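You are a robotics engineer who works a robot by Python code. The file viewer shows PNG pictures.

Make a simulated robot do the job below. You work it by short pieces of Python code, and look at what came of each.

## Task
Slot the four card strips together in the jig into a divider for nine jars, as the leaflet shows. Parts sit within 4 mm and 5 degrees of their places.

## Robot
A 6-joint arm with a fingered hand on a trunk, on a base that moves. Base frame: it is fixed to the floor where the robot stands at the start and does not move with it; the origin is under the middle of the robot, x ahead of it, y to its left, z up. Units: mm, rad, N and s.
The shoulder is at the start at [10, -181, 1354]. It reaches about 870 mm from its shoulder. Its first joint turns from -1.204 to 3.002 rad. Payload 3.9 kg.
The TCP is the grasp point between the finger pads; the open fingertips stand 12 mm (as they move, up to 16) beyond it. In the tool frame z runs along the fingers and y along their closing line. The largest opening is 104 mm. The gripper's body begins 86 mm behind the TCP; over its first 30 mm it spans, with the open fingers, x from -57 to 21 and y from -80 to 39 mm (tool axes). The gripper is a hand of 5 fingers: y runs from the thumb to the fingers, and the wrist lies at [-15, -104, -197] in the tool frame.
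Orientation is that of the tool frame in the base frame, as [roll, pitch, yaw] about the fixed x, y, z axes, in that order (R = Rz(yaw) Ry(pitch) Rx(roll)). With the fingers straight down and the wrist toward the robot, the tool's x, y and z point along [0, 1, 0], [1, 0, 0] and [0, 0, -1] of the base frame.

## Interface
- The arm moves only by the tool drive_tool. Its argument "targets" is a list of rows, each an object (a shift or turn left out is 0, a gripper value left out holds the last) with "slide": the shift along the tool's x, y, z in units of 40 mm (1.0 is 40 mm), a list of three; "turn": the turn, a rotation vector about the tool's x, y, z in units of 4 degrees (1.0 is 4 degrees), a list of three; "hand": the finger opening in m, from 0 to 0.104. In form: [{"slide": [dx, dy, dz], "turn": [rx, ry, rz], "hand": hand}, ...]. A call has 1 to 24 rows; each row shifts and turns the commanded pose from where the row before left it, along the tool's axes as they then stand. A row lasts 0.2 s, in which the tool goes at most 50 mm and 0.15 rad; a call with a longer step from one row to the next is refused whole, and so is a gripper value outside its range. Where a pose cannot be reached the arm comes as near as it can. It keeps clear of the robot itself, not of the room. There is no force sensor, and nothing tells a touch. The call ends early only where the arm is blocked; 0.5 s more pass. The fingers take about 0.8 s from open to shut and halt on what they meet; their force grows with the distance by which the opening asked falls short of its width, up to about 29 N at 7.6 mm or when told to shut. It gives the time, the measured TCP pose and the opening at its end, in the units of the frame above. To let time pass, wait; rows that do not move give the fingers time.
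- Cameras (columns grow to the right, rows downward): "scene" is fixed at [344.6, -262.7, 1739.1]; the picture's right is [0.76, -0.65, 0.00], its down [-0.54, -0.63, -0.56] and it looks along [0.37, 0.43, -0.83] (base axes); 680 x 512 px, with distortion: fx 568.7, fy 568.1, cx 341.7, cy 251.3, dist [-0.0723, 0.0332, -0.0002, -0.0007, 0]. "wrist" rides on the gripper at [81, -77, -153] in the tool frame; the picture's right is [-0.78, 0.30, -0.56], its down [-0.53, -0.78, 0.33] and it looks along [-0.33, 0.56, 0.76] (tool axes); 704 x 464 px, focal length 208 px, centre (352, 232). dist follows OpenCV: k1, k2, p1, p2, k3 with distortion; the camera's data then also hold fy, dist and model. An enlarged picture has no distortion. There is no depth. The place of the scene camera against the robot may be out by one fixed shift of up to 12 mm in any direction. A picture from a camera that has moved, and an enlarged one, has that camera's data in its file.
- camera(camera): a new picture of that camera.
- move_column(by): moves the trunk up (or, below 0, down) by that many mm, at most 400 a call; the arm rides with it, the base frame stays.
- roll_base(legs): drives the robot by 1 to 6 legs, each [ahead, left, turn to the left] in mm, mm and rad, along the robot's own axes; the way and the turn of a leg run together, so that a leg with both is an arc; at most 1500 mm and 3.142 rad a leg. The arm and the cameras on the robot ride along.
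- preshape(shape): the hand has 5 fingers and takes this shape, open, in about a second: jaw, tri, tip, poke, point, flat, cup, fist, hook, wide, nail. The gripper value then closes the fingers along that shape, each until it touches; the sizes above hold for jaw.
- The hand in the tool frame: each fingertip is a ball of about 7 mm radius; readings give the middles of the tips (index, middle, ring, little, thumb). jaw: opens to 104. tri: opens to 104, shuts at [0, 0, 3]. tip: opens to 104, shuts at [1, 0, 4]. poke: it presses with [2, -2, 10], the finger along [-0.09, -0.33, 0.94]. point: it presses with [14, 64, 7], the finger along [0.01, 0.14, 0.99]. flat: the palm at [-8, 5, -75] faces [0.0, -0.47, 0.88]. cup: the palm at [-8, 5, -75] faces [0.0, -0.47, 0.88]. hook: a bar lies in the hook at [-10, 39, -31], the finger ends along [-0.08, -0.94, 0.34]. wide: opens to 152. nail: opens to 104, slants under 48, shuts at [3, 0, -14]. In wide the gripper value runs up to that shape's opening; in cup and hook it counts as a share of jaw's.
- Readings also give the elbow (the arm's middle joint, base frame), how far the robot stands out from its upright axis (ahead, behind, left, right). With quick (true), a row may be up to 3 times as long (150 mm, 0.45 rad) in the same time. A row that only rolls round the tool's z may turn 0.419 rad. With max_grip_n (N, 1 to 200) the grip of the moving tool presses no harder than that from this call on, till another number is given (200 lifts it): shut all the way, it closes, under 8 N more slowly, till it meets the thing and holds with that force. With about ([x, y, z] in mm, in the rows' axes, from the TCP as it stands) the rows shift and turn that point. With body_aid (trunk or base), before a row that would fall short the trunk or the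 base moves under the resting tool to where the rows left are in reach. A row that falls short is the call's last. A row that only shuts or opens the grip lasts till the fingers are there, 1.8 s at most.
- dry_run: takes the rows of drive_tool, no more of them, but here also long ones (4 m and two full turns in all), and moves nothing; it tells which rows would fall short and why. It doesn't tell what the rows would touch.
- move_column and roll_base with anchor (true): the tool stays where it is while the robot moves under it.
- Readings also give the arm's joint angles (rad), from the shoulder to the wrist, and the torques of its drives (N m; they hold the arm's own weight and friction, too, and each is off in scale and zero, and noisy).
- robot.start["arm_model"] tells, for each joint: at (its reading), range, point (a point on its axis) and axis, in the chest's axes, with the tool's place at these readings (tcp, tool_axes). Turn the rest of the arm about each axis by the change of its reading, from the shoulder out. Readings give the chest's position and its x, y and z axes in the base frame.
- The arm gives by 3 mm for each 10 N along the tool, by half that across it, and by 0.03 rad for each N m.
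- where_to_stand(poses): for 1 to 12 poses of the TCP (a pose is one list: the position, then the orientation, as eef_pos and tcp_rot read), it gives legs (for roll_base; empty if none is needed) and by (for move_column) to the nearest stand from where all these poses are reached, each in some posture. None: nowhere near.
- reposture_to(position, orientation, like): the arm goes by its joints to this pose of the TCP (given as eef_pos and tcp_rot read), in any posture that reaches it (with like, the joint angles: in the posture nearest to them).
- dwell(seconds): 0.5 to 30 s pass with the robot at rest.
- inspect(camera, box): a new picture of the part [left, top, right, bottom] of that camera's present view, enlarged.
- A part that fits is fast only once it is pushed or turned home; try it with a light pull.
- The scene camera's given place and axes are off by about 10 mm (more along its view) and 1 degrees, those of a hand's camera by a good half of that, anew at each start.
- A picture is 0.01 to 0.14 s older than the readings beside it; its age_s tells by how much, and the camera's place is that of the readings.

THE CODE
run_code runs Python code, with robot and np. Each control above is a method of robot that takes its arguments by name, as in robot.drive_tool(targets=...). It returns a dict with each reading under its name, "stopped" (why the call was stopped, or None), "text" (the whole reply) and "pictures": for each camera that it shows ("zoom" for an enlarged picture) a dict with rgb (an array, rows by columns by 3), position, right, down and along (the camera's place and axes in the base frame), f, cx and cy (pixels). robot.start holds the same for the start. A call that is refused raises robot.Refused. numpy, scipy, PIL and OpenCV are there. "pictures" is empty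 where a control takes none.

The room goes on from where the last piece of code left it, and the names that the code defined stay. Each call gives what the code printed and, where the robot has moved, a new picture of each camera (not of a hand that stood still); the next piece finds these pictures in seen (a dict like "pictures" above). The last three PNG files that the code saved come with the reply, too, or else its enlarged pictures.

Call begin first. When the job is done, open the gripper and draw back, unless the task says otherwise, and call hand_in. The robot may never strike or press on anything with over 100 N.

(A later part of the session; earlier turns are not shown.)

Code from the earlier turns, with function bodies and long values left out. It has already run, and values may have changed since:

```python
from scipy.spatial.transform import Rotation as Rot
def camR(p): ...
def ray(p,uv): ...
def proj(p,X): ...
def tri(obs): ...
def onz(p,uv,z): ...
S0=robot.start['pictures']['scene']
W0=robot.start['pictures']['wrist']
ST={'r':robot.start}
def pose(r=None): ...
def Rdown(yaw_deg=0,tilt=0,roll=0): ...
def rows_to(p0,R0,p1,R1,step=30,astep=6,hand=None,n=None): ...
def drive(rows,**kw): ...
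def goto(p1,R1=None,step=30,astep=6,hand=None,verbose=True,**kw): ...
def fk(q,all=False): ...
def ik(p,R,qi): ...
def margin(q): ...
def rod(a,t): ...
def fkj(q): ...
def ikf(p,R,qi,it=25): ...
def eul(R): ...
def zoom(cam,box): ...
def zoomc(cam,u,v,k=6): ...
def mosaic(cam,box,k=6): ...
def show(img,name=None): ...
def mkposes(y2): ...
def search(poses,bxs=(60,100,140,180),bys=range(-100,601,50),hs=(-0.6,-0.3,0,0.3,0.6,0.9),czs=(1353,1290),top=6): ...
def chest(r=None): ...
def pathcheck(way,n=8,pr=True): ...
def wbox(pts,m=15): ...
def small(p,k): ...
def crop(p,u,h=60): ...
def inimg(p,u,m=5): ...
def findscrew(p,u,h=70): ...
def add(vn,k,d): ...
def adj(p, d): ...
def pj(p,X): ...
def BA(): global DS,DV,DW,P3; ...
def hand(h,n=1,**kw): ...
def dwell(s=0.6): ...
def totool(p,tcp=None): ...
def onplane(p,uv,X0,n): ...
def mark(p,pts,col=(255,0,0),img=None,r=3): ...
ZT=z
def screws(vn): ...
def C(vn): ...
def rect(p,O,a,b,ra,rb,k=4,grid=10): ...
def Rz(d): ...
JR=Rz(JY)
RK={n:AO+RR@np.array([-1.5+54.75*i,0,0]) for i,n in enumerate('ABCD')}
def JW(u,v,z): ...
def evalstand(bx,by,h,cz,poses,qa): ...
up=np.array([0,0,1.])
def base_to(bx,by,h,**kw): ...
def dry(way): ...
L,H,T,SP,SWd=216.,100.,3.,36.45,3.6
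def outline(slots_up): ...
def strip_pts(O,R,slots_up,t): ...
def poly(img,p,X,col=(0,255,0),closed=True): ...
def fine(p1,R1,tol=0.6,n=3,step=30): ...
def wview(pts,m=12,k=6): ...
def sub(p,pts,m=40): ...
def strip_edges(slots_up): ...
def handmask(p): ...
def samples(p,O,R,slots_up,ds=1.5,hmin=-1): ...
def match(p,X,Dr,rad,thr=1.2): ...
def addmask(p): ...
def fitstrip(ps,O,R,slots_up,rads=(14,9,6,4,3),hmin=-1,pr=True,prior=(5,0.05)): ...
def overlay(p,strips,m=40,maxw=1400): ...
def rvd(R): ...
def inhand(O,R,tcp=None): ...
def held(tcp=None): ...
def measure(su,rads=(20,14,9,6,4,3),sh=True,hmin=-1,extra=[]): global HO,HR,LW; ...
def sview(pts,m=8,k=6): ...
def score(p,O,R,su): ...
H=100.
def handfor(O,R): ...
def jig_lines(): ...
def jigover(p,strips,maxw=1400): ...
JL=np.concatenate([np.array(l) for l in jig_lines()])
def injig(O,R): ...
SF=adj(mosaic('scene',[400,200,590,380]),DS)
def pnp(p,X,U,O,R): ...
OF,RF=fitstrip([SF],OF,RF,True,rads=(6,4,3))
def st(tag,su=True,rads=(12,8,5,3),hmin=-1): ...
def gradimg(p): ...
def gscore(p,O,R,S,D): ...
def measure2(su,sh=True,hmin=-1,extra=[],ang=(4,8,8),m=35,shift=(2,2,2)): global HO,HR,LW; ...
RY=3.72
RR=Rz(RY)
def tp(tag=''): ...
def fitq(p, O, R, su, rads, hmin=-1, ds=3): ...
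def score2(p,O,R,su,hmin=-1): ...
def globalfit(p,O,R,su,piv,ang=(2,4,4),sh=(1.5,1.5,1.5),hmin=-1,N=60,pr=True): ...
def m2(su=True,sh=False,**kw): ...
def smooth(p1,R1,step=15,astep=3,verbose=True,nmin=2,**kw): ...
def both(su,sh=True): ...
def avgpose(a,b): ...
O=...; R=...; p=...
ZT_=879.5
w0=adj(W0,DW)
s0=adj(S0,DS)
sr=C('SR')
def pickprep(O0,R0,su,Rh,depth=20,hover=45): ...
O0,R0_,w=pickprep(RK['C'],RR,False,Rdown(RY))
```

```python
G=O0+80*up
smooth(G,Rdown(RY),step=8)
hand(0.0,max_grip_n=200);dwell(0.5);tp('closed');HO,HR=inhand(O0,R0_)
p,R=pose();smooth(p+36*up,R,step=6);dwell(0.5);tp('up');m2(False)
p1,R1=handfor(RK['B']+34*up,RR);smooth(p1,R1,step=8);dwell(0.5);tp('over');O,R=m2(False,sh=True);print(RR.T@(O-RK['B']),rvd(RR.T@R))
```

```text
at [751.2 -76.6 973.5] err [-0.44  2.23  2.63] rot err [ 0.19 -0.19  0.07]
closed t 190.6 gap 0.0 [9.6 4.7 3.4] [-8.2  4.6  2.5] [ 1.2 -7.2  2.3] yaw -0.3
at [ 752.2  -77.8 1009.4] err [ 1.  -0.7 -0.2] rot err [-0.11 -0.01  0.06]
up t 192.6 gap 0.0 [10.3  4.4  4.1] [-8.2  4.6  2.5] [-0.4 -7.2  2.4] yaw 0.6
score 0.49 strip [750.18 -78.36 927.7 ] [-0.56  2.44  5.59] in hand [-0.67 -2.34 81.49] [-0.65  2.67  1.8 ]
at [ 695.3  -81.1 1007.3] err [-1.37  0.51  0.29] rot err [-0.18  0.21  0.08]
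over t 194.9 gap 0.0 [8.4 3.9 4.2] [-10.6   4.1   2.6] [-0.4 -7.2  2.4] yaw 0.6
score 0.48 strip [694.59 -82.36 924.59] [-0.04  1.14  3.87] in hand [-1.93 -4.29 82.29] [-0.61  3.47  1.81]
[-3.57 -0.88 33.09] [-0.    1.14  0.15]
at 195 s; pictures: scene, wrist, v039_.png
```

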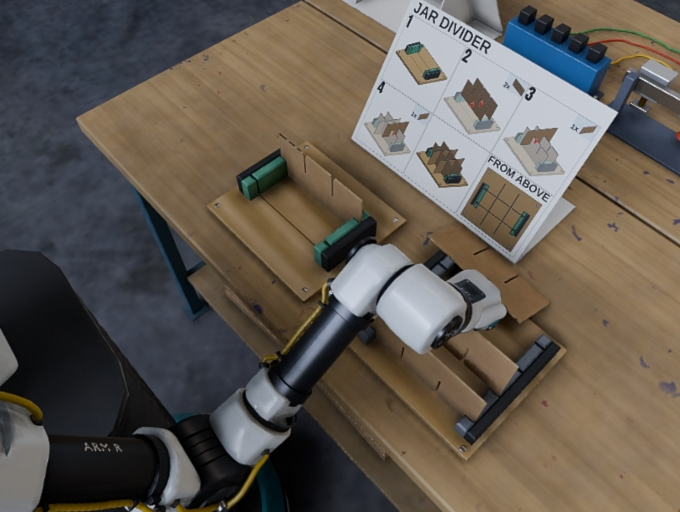

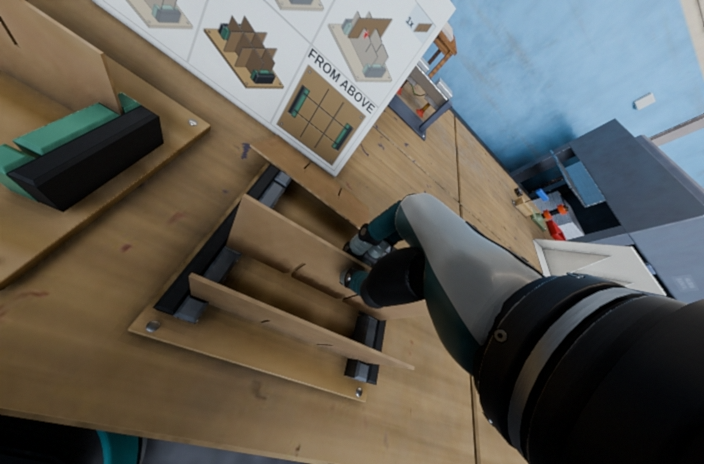

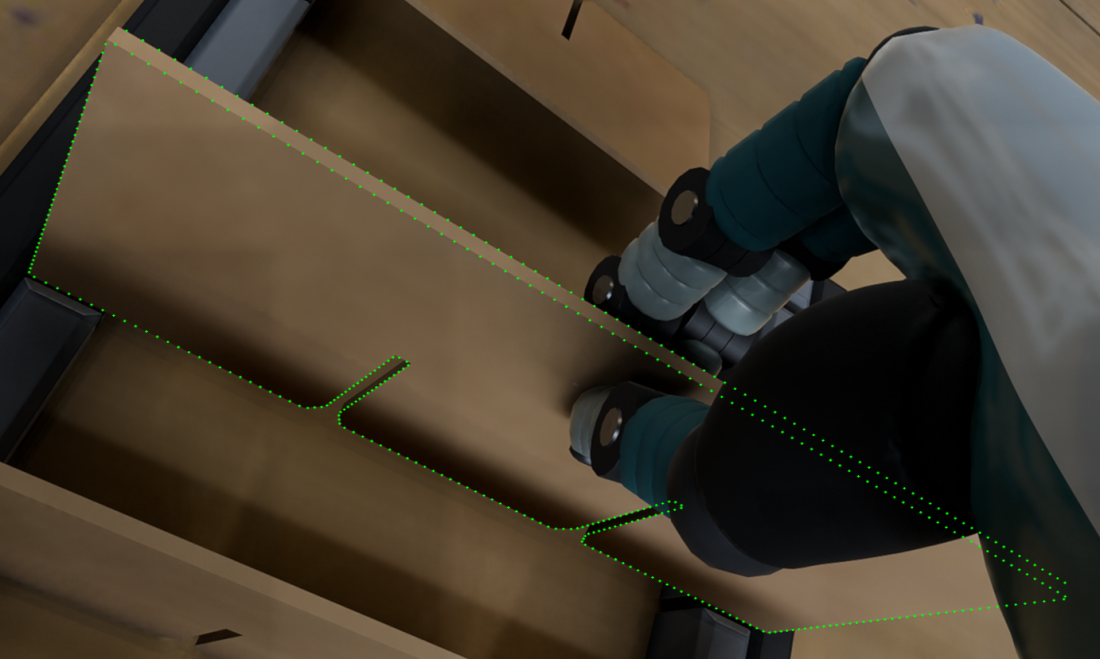

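```python
p1,R1=handfor(RK['B']+31*up-0.3*RR[:,0],RR);goto(p1,R1,verbose=False);dwell(0.5)
O,R=m2(False);print(RR.T@(O-RK['B']),rvd(RR.T@R))
p1,R1=handfor(RK['B']+16*up-0.3*RR[:,0],RR);smooth(p1,R1,step=3);dwell(0.5);O,R=m2(False,hmin=20);d=RR.T@(O-RK['B']);print(d,rvd(RR.T@R))
if abs(d[2]-16)<3 and abs(d[0])<2:
    p1,R1=handfor(RK['B']+0.5*up-0.3*RR[:,0],RR);smooth(p1,R1,step=3);dwell(0.5);O,R=m2(False,hmin=30);print(RR.T@(O-RK['B']),rvd(RR.T@R))
    hand(0.02);p,R=pose();smooth(p+70*up,R,step=10)
```

```text
score 0.46 strip [697.97 -80.89 923.68] [-0.01 -0.19  3.35] in hand [-2.92 -5.2  80.72] [-0.76  3.52  1.76]
[-0.1   0.36 32.18] [-0.02 -0.19 -0.37]
at [698.6 -80.5 987.7] err [ 0.61 -1.02 -0.72] rot err [-0.01 -0.14  0.09]
score 0.45 strip [696.82 -80.38 906.7 ] [0.06 0.1  3.85] in hand [-0.95 -6.9  80.41] [-0.69  3.76  1.8 ]
[-1.22  0.94 15.2 ] [0.06 0.1  0.13]
at [698.  -81.3 973.2] err [-1.43  0.01  0.5 ] rot err [0.05 0.11 0.13]
score 0.46 strip [696.88 -81.99 892.06] [0.15 0.52 3.88] in hand [-1.87 -6.41 81.18] [-0.64  4.18  1.94]
[-1.26 -0.66  0.56] [0.17 0.52 0.16]
at [ 698.9  -80.5 1044.1] err [0.7 0.7 0.6] rot err [0. 0. 0.]
at 203 s; pictures: scene, wrist, 849_zoom.png, 850_zoom.png, 851_zoom.png
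```

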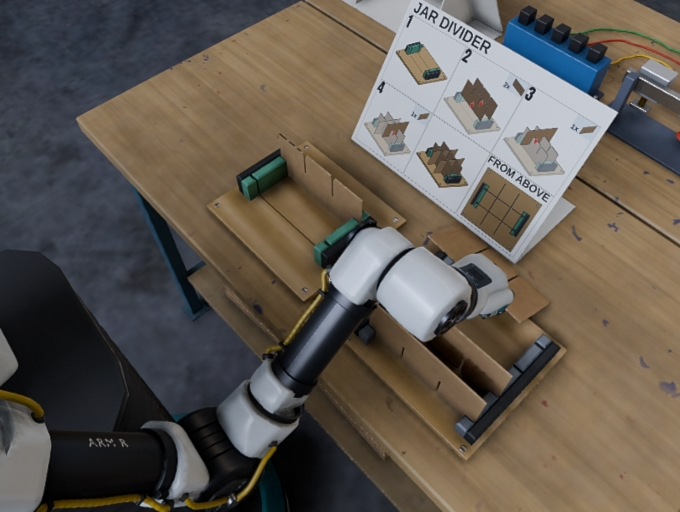

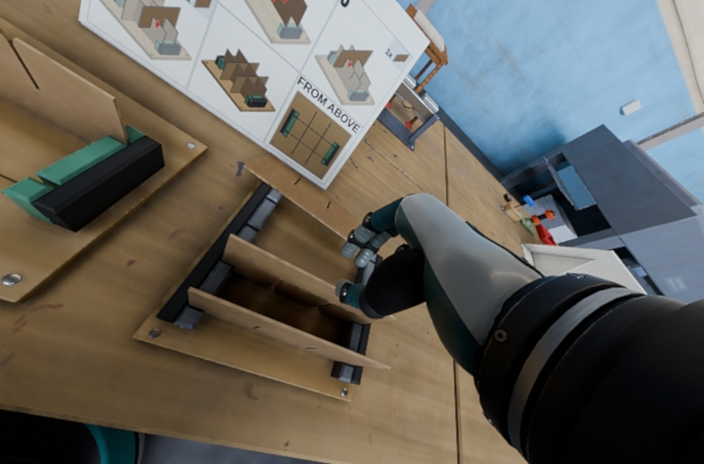

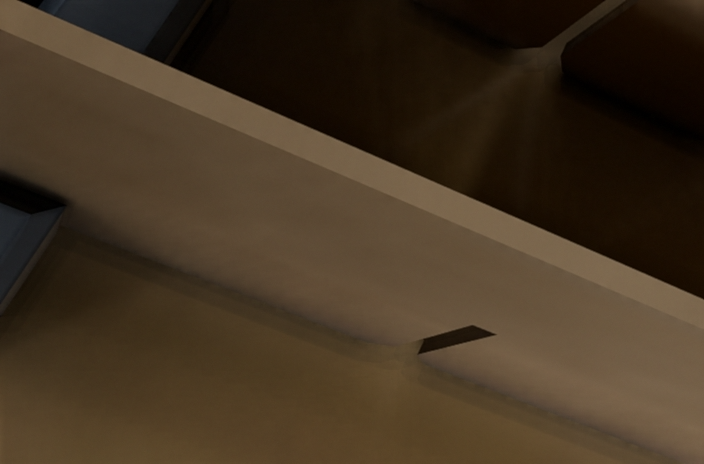

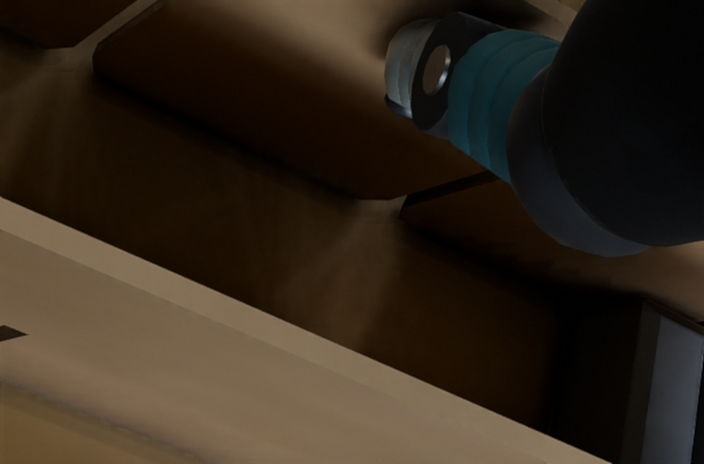

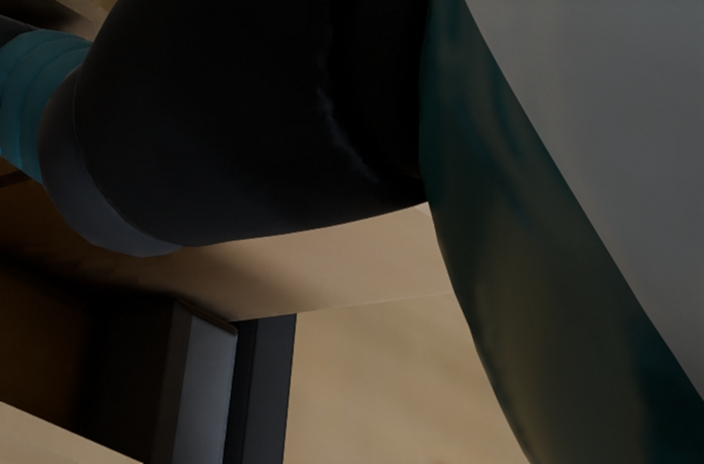

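```python
def walk(bx,by,h,cz,way,pr=False):
    Rb=rod([0,0,1],h);c=np.array([bx,by,cz])+Rb@np.array([-28,-5,0])
    q=np.array([0.55,0.2,0,1.5,0.2,-1.5,0.0]);p0,R0=fkj(q)[:2];mm=9
    for k,(p,R) in enumerate(way):
        p1=Rb.T@(np.array(p)-c);R1=Rb.T@R;rv=Rot.from_matrix(R0.T@R1).as_rotvec();a=np.linalg.norm(rv)+1e-9;m=9
        for t in np.linspace(0,1,7)[1:]:
            q,e=ikf(p0+(p1-p0)*t,R0@rod(rv/a,a*t),q,it=8)
            if k>0 or t==1:m=min(m,min(margin(q),q[3]-0.4,abs(q[5])-0.1) if e<1 else -1)
        if pr:print(np.array(p),'%.2f'%m,q,'elbow',c+Rb@fk(q,True)[2][3])
        mm=min(mm,m);p0,R0=p1,R1
        if mm<0 and not pr:break
    return mm
def search2(way,bxs=(120,160,200),bys=range(-100,501,50),hs=(-0.3,0,0.3),czs=(1353,)):
    res=sorted([(round(float(walk(bx,by,h,cz,way)),2),bx,by,h,cz) for bx in bxs for by in bys for h in hs for cz in czs],reverse=True)
    print(res[:8]);walk(*res[0][1:],way,pr=True)
wayP=[([830,-22,1000],Rdown(1,-18)),([850,-22,912],Rdown(1,-18)),([880,-22,970],Rdown(1,-18)),([807,-75,1010],Rdown(RY))]
wayA=[([807,-75,972],Rdown(RY,0,-30)),([807,-100,1080],Rdown(RY,0,0)),([811,-165,1050],Rdown(RY,0,60)),([811,-165,1000],Rdown(RY,0,60)),([811,-165,1000],Rdown(RY,0,90))]
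wayB=[([809,-60,1100],Rdown(RY,0,-50)),([809,-100,1000],Rdown(RY,0,-50)),([807,-100,1100],Rdown(RY,0,-50)),([807,-75,1080],Rdown(RY,0,40)),([807,-75,972],Rdown(RY,0,40))]
for w_ in (wayP,wayA,wayB):search2(w_)
```

```text
[(0.63, 200, 200, 0.3, 1353), (0.6, 160, 150, 0.3, 1353), (0.59, 200, 300, 0, 1353), (0.59, 200, 150, 0.3, 1353), (0.58, 200, 250, 0.3, 1353), (0.58, 160, 200, 0.3, 1353), (0.57, 200, 350, 0, 1353), (0.54, 160, 250, 0.3, 1353)]
[ 830  -22 1000] 0.74 [ 0.15  0.44  0.    1.77  0.1  -1.    0.42] elbow [ 376.13  -83.71 1062.44]
[850 -22 912] 0.63 [ 0.18  0.34  0.    1.46  0.03 -0.73  0.37] elbow [ 379.64  -52.06 1053.5 ]
[880 -22 970] 0.65 [ 0.3   0.37  0.    1.49  0.09 -0.87  0.33] elbow [ 413.97  -51.96 1068.99]
[ 807  -75 1010] 0.68 [ 0.23  0.66  0.    1.74  0.48 -1.33  0.34] elbow [ 409.68 -139.45 1107.4 ]
[(0.28, 200, 50, 0.3, 1353), (0.19, 200, 0, 0.3, 1353), (0.16, 160, -50, 0.3, 1353), (0.1, 200, -50, 0.3, 1353), (0.09, 160, -100, 0.3, 1353), (0.03, 200, -100, 0.3, 1353), (-0.02, 200, 200, 0.3, 1353), (-0.02, 160, 150, -0.3, 1353)]
[807 -75 972] 0.29 [ 0.41 -0.11  0.    1.43 -0.69 -1.29  0.08] elbow [ 405.84  -41.16 1064.89]
[ 807 -100 1080] 0.32 [ 0.49  0.24  0.    1.82  0.1  -1.68  0.24] elbow [ 458.94 -145.71 1086.35]
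[ 811 -165 1050] 0.42 [ 0.17  0.93  0.    1.48  1.81 -0.86  0.24] elbow [ 403.44 -357.04 1165.9 ]
[ 811 -165 1000] 0.76 [ 0.2   0.83  0.    1.34  1.8  -0.89  0.09] elbow [ 407.58 -334.32 1143.34]
[ 811 -165 1000] 0.28 [ 0.45  0.71  0.    0.68  2.31 -1.25 -0.26] elbow [ 458.8  -288.32 1142.99]
[(0.53, 200, 300, 0.3, 1353), (0.5, 160, 250, 0.3, 1353), (0.45, 200, 250, 0.3, 1353), (0.45, 120, 200, 0.3, 1353), (0.44, 160, 200, 0.3, 1353), (0.44, 120, 150, 0.3, 1353), (0.41, 160, 150, 0.3, 1353), (0.37, 200, 200, 0.3, 1353)]
[ 809  -60 1100] 0.56 [ 0.35  0.44  0.    1.69 -0.41 -1.44 -0.18] elbow [ 431.78   31.78 1084.35]
[ 809 -100 1000] 0.61 [ 0.21  0.48  0.    1.5  -0.42 -1.17  0.02] elbow [ 395.22    6.88 1074.38]
[ 807 -100 1100] 0.59 [ 0.29  0.58  0.    1.7  -0.28 -1.42 -0.12] elbow [ 421.98  -13.11 1098.61]
[ 807  -75 1080] 0.53 [ 0.18  1.22  0.    1.29  1.87 -1.    0.03] elbow [ 403.46 -154.06 1248.64]
[807 -75 972] 0.62 [ 0.29  0.98  0.    1.02  1.73 -1.05 -0.21] elbow [ 424.13 -109.42 1186.4 ]
at 203 s; pictures: none, as the robot has not moved
```

```python
zt=totool(adj(ZT,DW))
print('DIP',onplane(zt,(278,134),[16,0,0],[1,0,0]),'PIP',onplane(zt,(341,69),[16,0,0],[1,0,0]),'IP',onplane(zt,(244,362),[8,0,0],[1,0,0]))
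base_to(180,170,0.25)
hand(0.034)
YF=1.05
if pathcheck([([815,-22,1030],Rdown(YF,-12)),([815,-22,960],Rdown(YF,-12))])>0.1:
    smooth([815,-22,1030],Rdown(YF,-12),step=15,astep=4);smooth([820,-22,960],Rdown(YF,-12),step=10);dwell();tp()
w=addmask(wview(strip_pts(OF,RF,True,0),30));O,R=fitq(w,OF,RF,True,(9,6,4,3,3),ds=1.5);print(O,rvd(R),OF,rvd(RF))
show(overlay(w,[(O,R,True)],m=150,maxw=1200))
u=proj(s0,pose()[0]+[-60,0,50]);show(zoomc('scene',u[0],u[1],3))
```

```text
DIP [ 16.    25.33 -10.38] PIP [ 16.    35.76 -30.35] IP [  8.   -29.14 -16.88]
base [180.8, 169.3, 0.249] [765.9, 53.8, 1043.1] None
[ 815.  -22. 1030.] margin 0.50 [ 0.36  0.27  0.    1.73  0.07 -1.25  0.26]
[815. -22. 960.] margin 0.64 [ 0.29  0.24  0.    1.59  0.03 -1.04  0.26]
at [ 814.   -23.3 1029.3] err [-1.  -1.3 -0.7] rot err [ 0.22  0.28 -0.06]
at [821.5 -20.5 960.6] err [1.5 1.5 0.6] rot err [-0.17 -0.01 -0.01]
 t 210.4 gap 32.9 [ 8.4 24.6  3.5] [-8.8 23.7  3.9] [  0.1 -25.1   3.4] yaw -3.0
[821.23 -22.72 920.36] [  1.06 112.64  -0.75] [821.27 -21.69 919.17] [  1.12 112.64  -0.54]
at 210 s; pictures: scene, wrist, v040_.png, v041_.png
```

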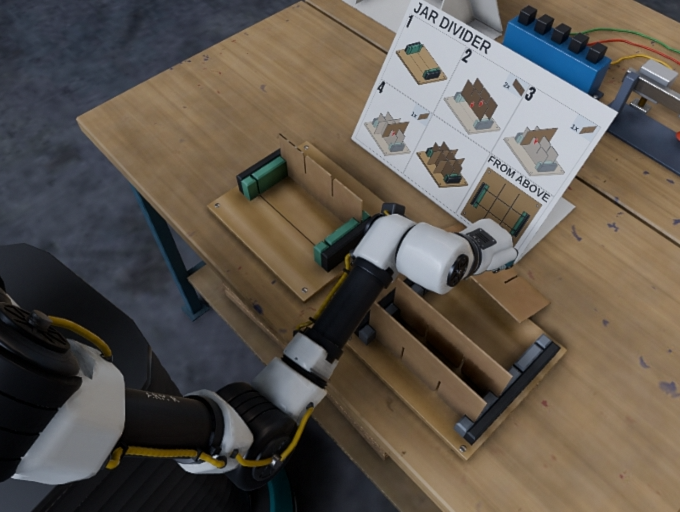

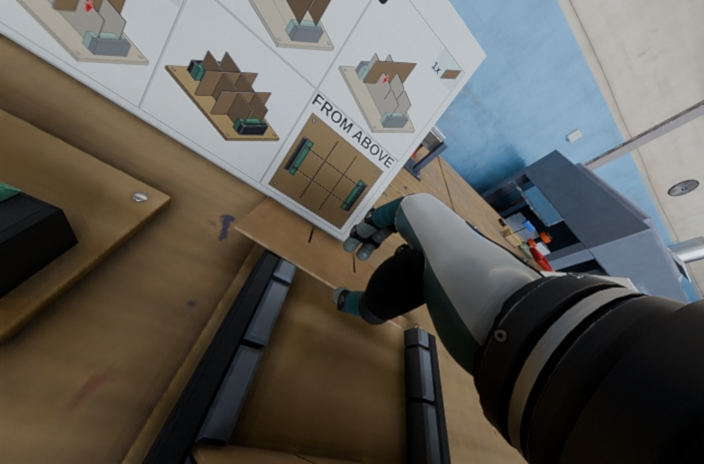

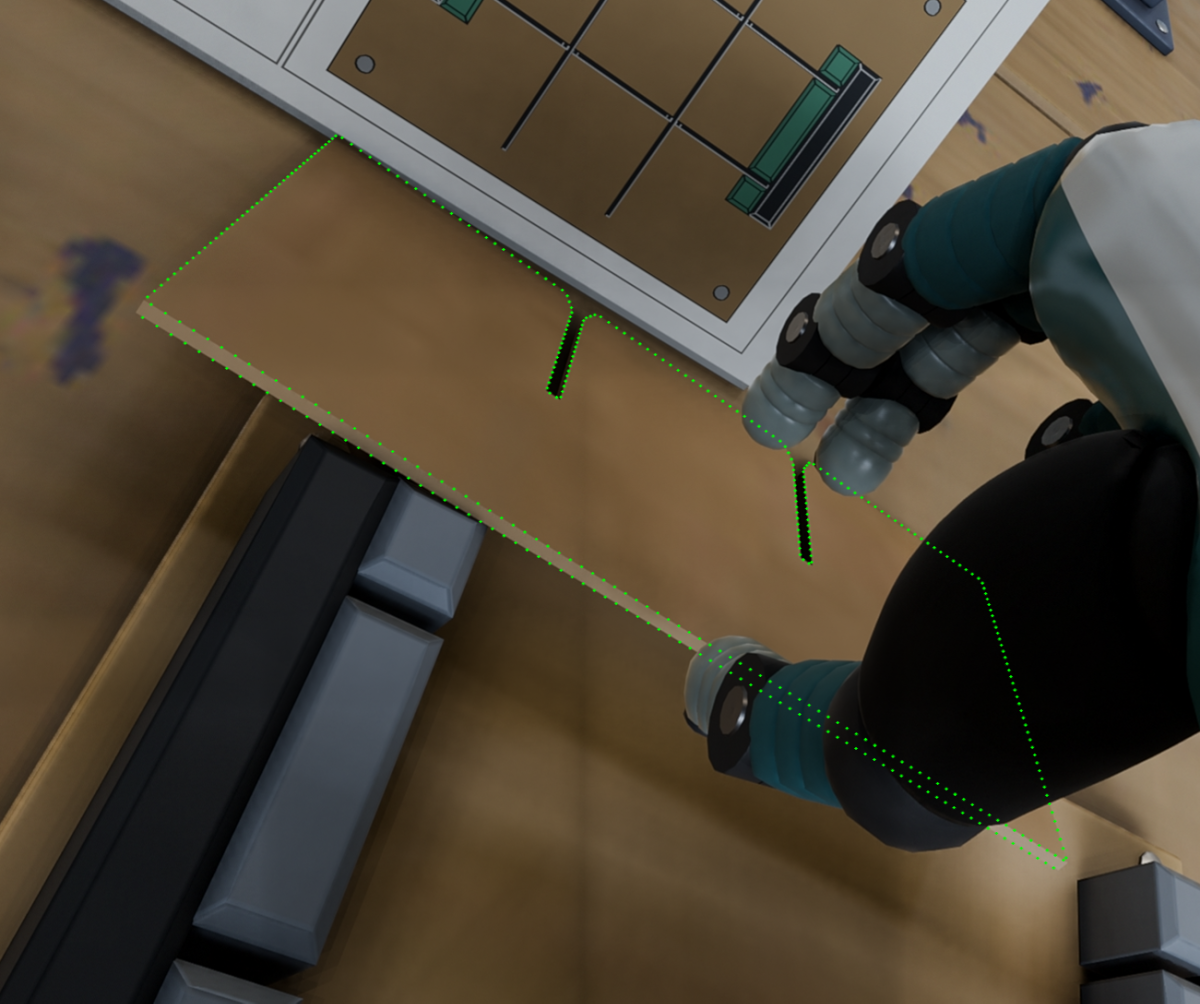

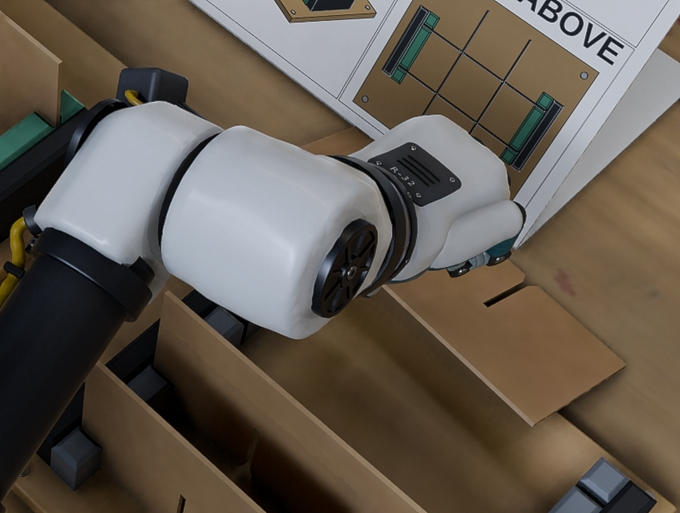

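```python
hand(0.038);r=dwell(0.5);TH=np.array(r['fingertips'][4]);print(r['fingertips'])
TH=np.array([0,-26.7,3.2])
RFy=Rz(YF)
def thumb_to(x,z,th,**kw):
    R=Rdown(YF,-th);tip=np.array([x,-22+(x-821)*np.tan(np.radians(YF)),z])
    return smooth(tip-R@TH,R,**kw)
thumb_to(808,935,14,step=8);thumb_to(809,917,14,step=4);thumb_to(818,903,14,step=3);r=dwell();tp();print(r['joint torques'])
def look(O,R,su,fit=True,m=120):
    w=addmask(wview(strip_pts(O,R,su,0),30))
    if fit:O,R=globalfit(w,O,R,su,O+R@[0,0,100],N=25)
    p,Rt=pose();print('strip',O,'F',O+R@[0,0,100],'incl %.1f'%np.degrees(np.arcsin(-R[2,2])),'yaw %.1f'%np.degrees(np.arctan2(-R[0,1],R[1,1])),'thumb',p+Rt@np.array(ST['r']['fingertips'][4]))
    show(overlay(w,[(O,R,su)],m=m,maxw=1000))
    u=proj(s0,p+[0,0,10]);show(zoomc('scene',u[0],u[1],4))
    return O,R
O,R=look(OF,RF,True)
```

```text
[[8.6, 26.9, 4.0], [-8.6, 26.0, 3.2], [-25.3, -6.4, -55.1], [-37.1, -8.8, -62.0], [-0.2, -27.5, 3.4]]
at [833.5 -21.8 943.8] err [ 0.37 -0.02 -0.76] rot err [-0.11 -0.02  0.16]
at [834.  -19.7 926.6] err [-0.13  2.06  0.04] rot err [ 0.29 -0.24  0.11]
at [843.4 -24.4 911.3] err [ 0.27 -2.81 -1.26] rot err [-0.06  0.21  0.11]
 t 216.1 gap 36.4 [ 8.6 26.9  4. ] [-8.6 26.   3.2] [ -0.2 -27.5   3.4] yaw -3.0
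[9.16, 6.01, -0.14, 6.94, -1.04, 1.11, 0.1]
score 0.52 strip [822.1  -21.66 919.99] F [914.34 -23.47 881.41] incl 22.7 yaw -1.1 thumb [817.51 -24.83 901.75]
at 216 s; pictures: scene, wrist, v042_.png, v043_.png
```

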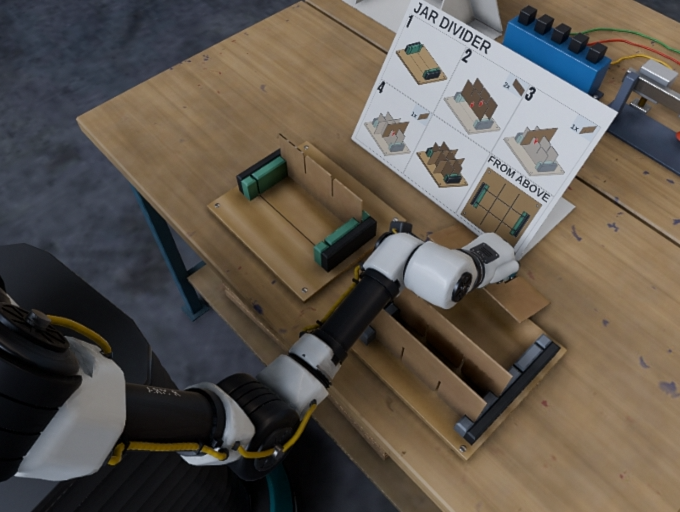

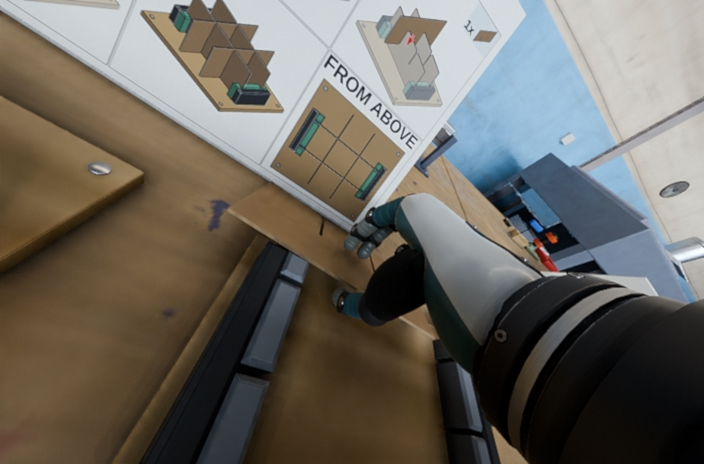

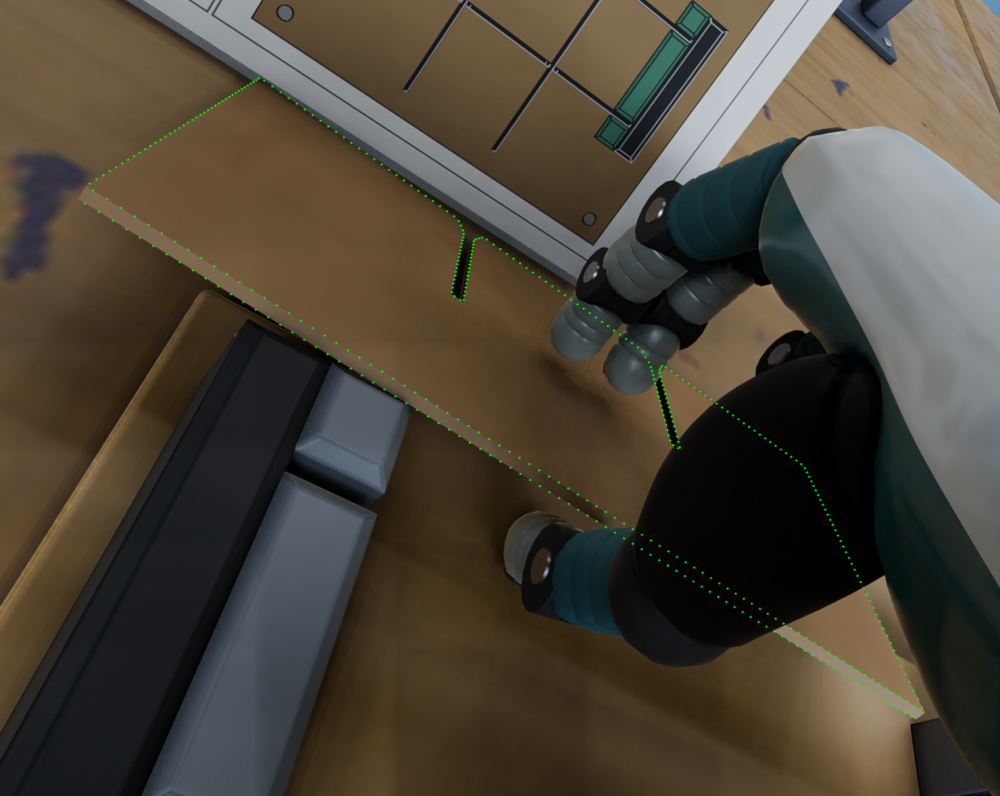

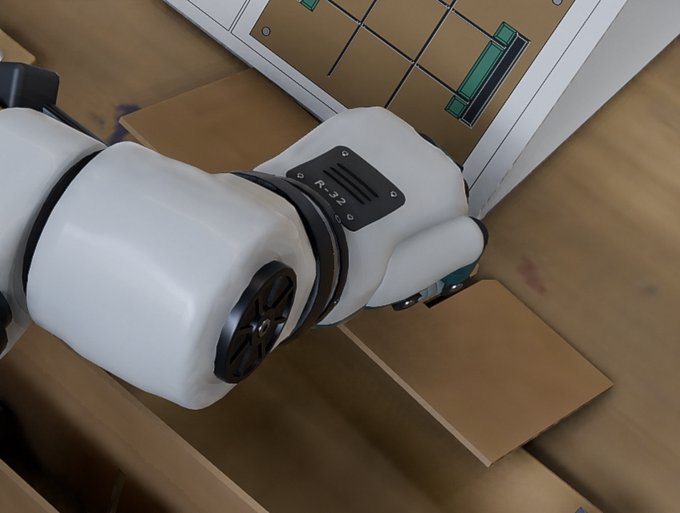

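```python
def arcpt(Fx,a,d,n):
    a=np.radians(a);return Fx-(100-d)*np.cos(a)-n*np.sin(a),881+(100-d)*np.sin(a)-n*np.cos(a)
def path(way,step=3,astep=2,**kw):
    p0,R0=pose();rows=[]
    for p1,R1 in way:
        rows+=rows_to(p0,R0,np.array(p1,float),R1,step=step,astep=astep);p0,R0=np.array(p1,float),R1
    return drive(rows,**kw)
def thumbpose(x,z,th,y=-23):
    R=Rdown(YF,-th);return np.array([x,y,z])-R@TH,R
way=[thumbpose(*arcpt(914,a,d,n),14) for a,d,n in [(23,9,16.8),(30,11,15.4),(38,14,14.2)]];print([w_[0] for w_ in way])
path(way,step=2.5);dwell()
def rotabout(O,R,P,axis,deg):
    Q=rod(axis,np.radians(deg));return P+Q@(O-P),Q@R
O,R=look(*rotabout(O,R,O+R@[0,0,100],R[:,1],15.3),True)
```

```text
[array([848.8 , -22.54, 910.66]), array([854.35, -22.54, 921.73]), array([862.62, -22.54, 932.32])]
score 0.57 strip [837.27 -24.15 940.68] F [917.24 -22.81 880.66] incl 36.9 yaw 1.0 thumb [837.07 -22.55 923.89]
at 220 s; pictures: scene, wrist, v044_.png, v045_.png
```

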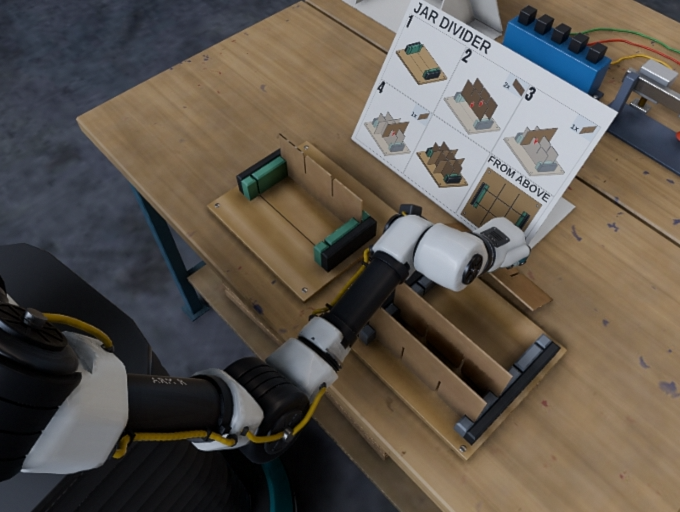

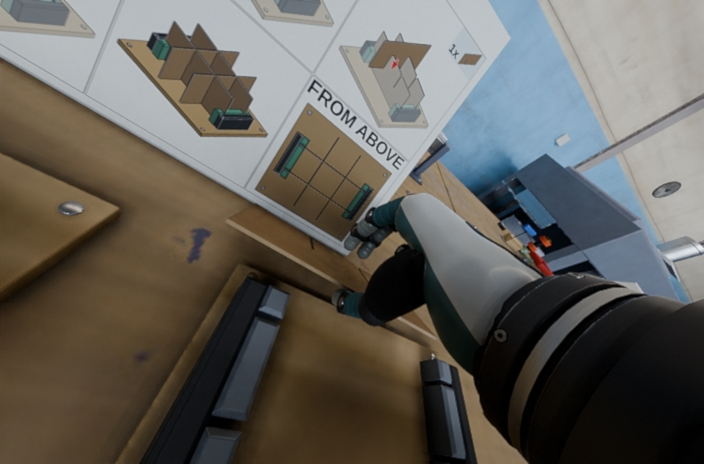

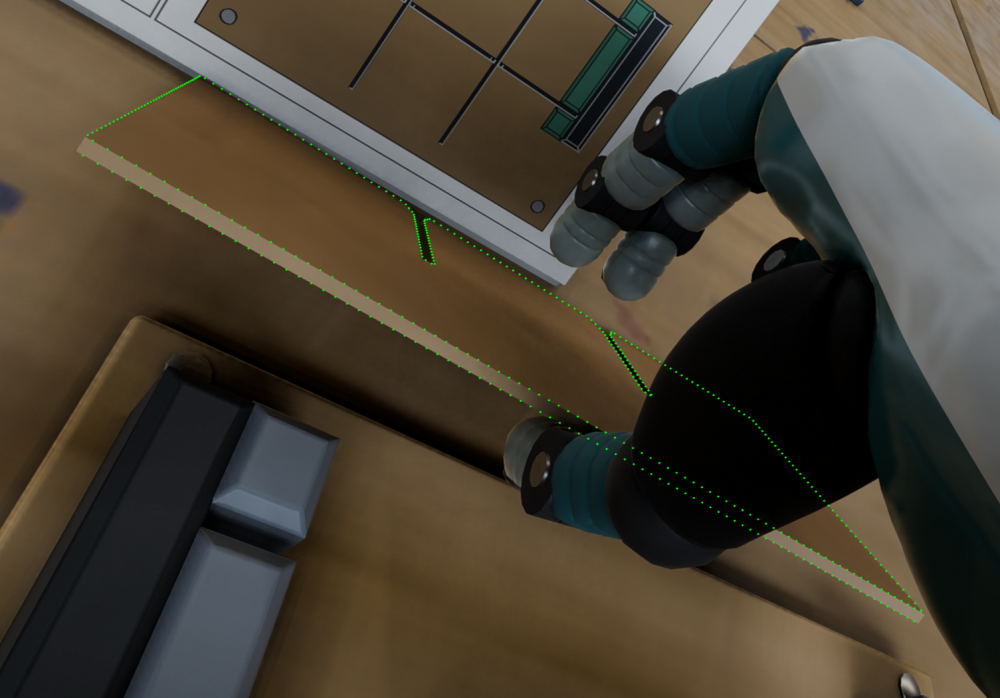

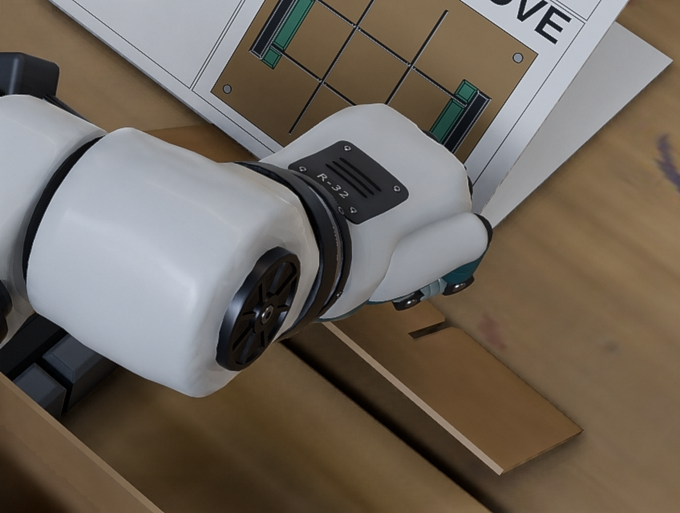

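```python
X,e=tri([(s0,(616,111)),(adj(seen['wrist'],DW),(511,38))]);print('leaflet top corner',X,e)
if (X[0]-925)/(X[2]-880)>0.25:
    YF=1.5
    way=[thumbpose(*arcpt(918,a,d,n),th) for a,d,n,th in [(46,14,11.5,16),(54,18,9.5,18),(60,21,8.7,20)]];print([w_[0] for w_ in way])
    path(way,step=2.5);dwell()
    O,R=look(*rotabout(O,R,O+R@[0,0,100],R[:,1],23),True)
```

```text
leaflet top corner [1069.73  -28.87 1145.42] [1.56 1.56]
[array([874.76, -22.35, 945.31]), array([886.51, -22.36, 953.05]), array([894.95, -22.37, 957.2 ])]
score 0.59 strip [870.19 -23.5  966.56] F [919.76 -21.69 879.73] incl 60.3 yaw 2.2 thumb [870.18 -24.08 943.91]
at 224 s; pictures: scene, wrist, v046_.png, v047_.png
```

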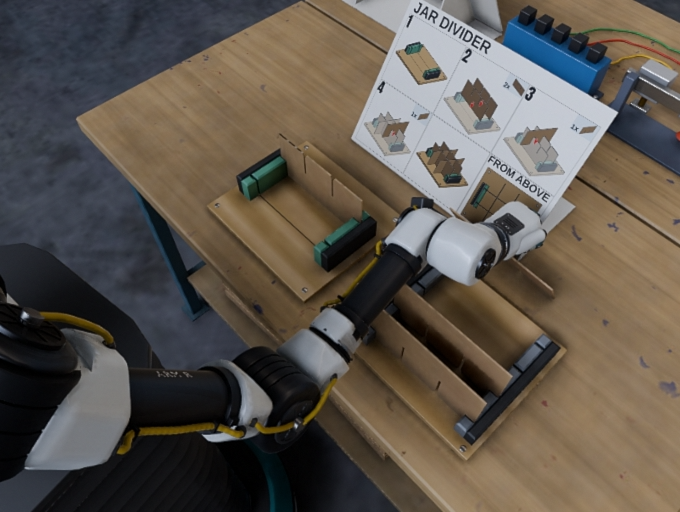

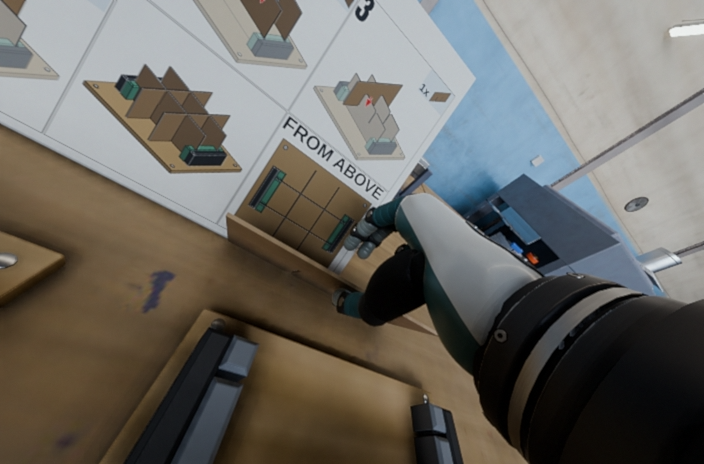

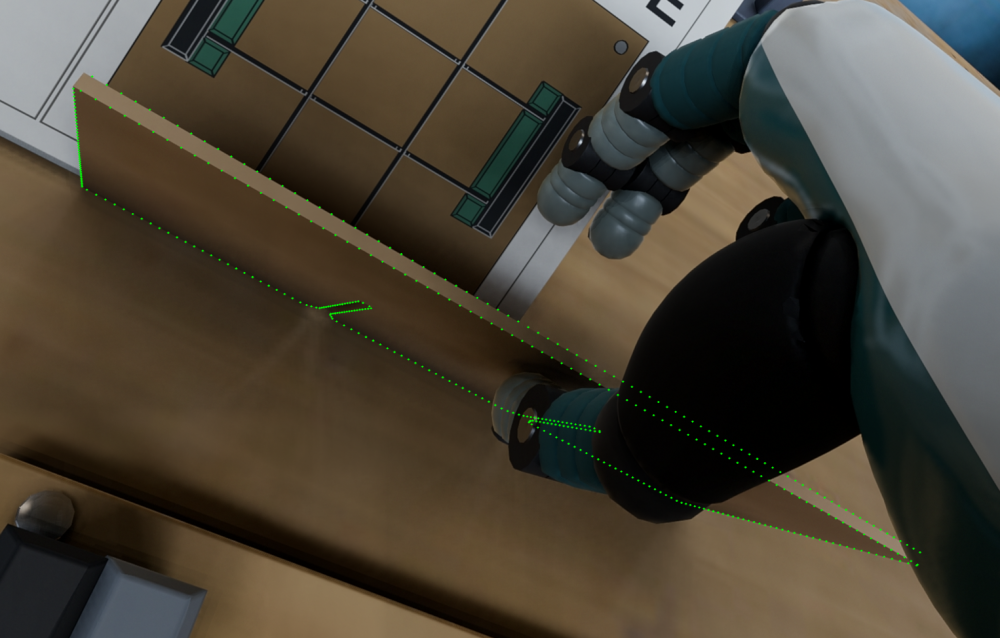

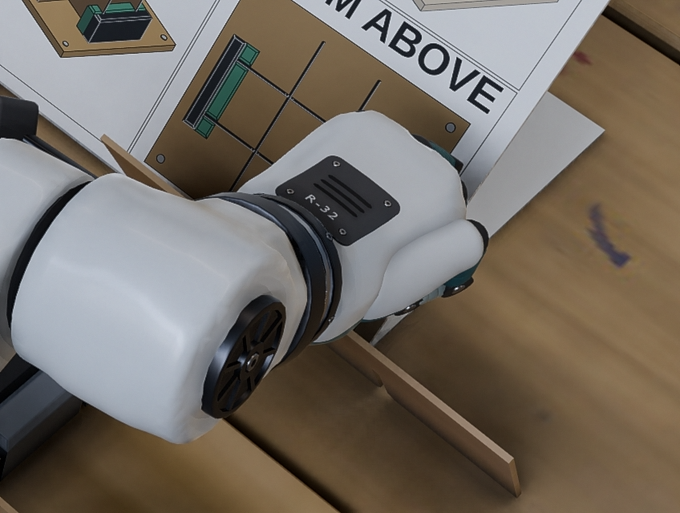

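```python
goto([895.5,-22.5,954.5],Rdown(2.2,-19),step=2)
for h in (0.032,0.026,0.020,0.014):
    hand(h,n=2);tp(h)
dwell(0.5)
O,R=look(*rotabout(O,R,O+R@[0,0,100],R[:,1],8),True)
```

```text
at [895.3 -22.4 954.4] err [-0.2  0.1 -0.1] rot err deg [ 0.11  0.12 -0.3 ] gap 36.6
0.032 t 226.2 gap 30.9 [ 8.2 22.6  4.4] [-9.4 22.8  4. ] [  0.1 -23.4   3.5] yaw 0.7
0.026 t 227.3 gap 24.2 [ 7.7 20.3  4.1] [-9.8 20.5  4. ] [  0.  -20.3   3.5] yaw 0.7
0.02 t 228.2 gap 21.1 [ 9.3 16.6  4.1] [-8.8 17.7  4. ] [ -0.3 -17.8   3. ] yaw 3.5
0.014 t 229.6 gap 13.2 [ 9.  13.1  4.1] [-8.7 14.5  2.9] [ -0.6 -14.1   3.3] yaw 4.5
score 0.42 strip [881.1  -23.01 975.81] F [915.86 -21.8  882.05] incl 69.6 yaw 1.6 thumb [882.7  -22.6  946.86]
at 230 s; pictures: scene, wrist, v048_.png, v049_.png
```

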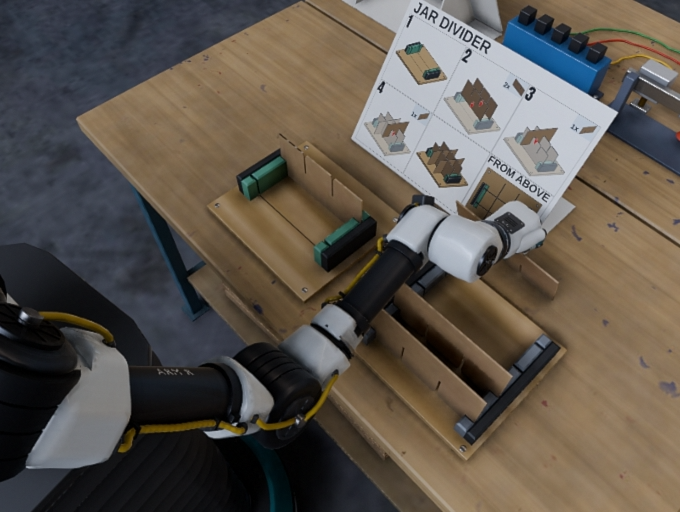

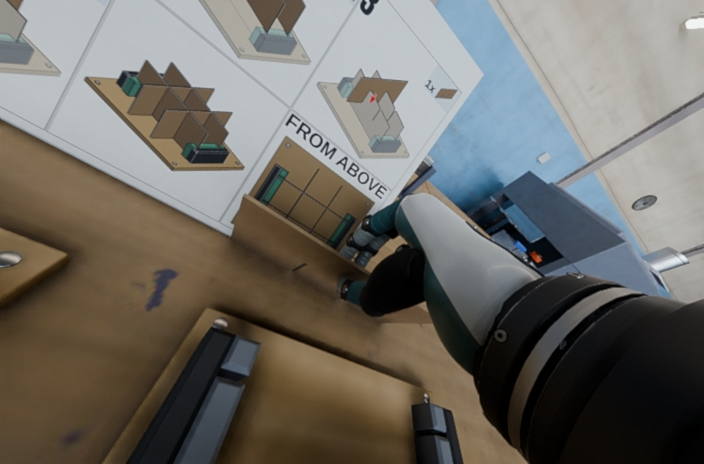

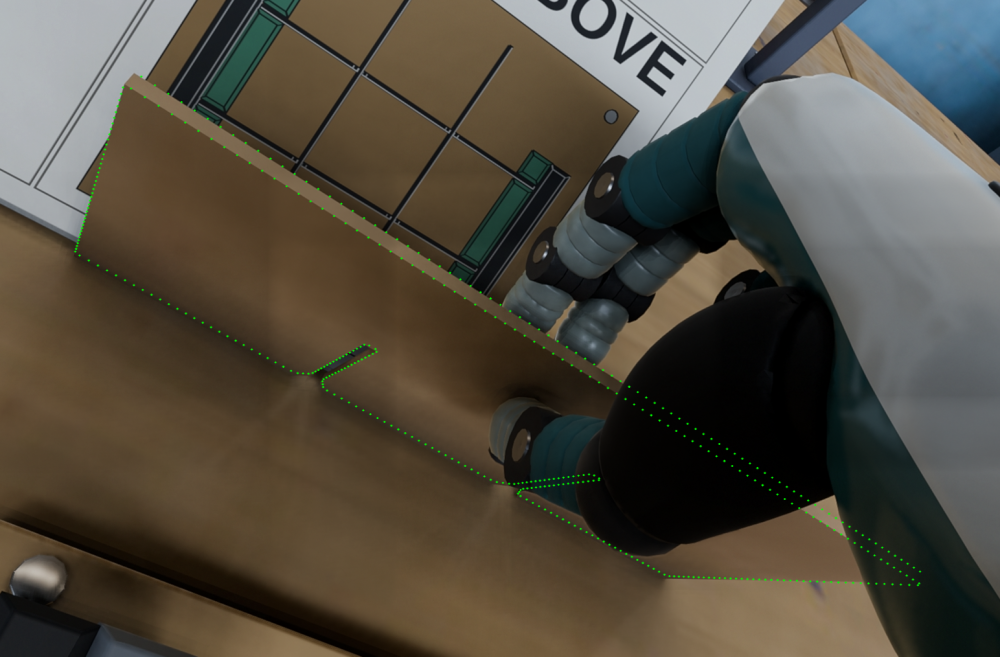

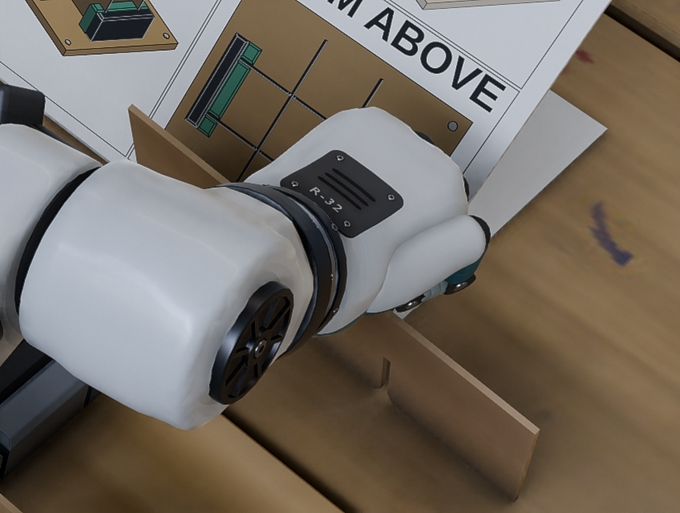

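```python
hand(0.0,max_grip_n=200);dwell(0.5);tp('closed')
O_,R_=O+R@[0,0,100],R@np.diag([-1,1,-1.]);HO,HR=inhand(O_+[4,0,-1.5],R_)
p,R=pose();smooth(p+[-3,0,10],R,step=3);dwell(0.5);tp();O,R=m2(False,sh=True,shift=(3,2,2))
```

```text
closed t 232.2 gap 0.0 [10.   3.1  3.8] [-8.7  5.9  5.3] [-1.2 -6.7  1.2] yaw 8.5
at [892.4 -22.5 963.5] err [ 0.2 -0.3 -1. ] rot err [0. 0. 0.]
 t 233.8 gap 0.0 [9.  4.1 3.7] [-9.4  5.9  2.5] [-1.2 -6.7  1.2] yaw 5.6
score 0.44 strip [908.64 -21.56 889.67] [  0.6  -12.32   8.8 ] in hand [-0.42 -9.52 75.2 ] [1.41 6.54 6.77]
at 234 s; pictures: scene, wrist, v050_.png
```

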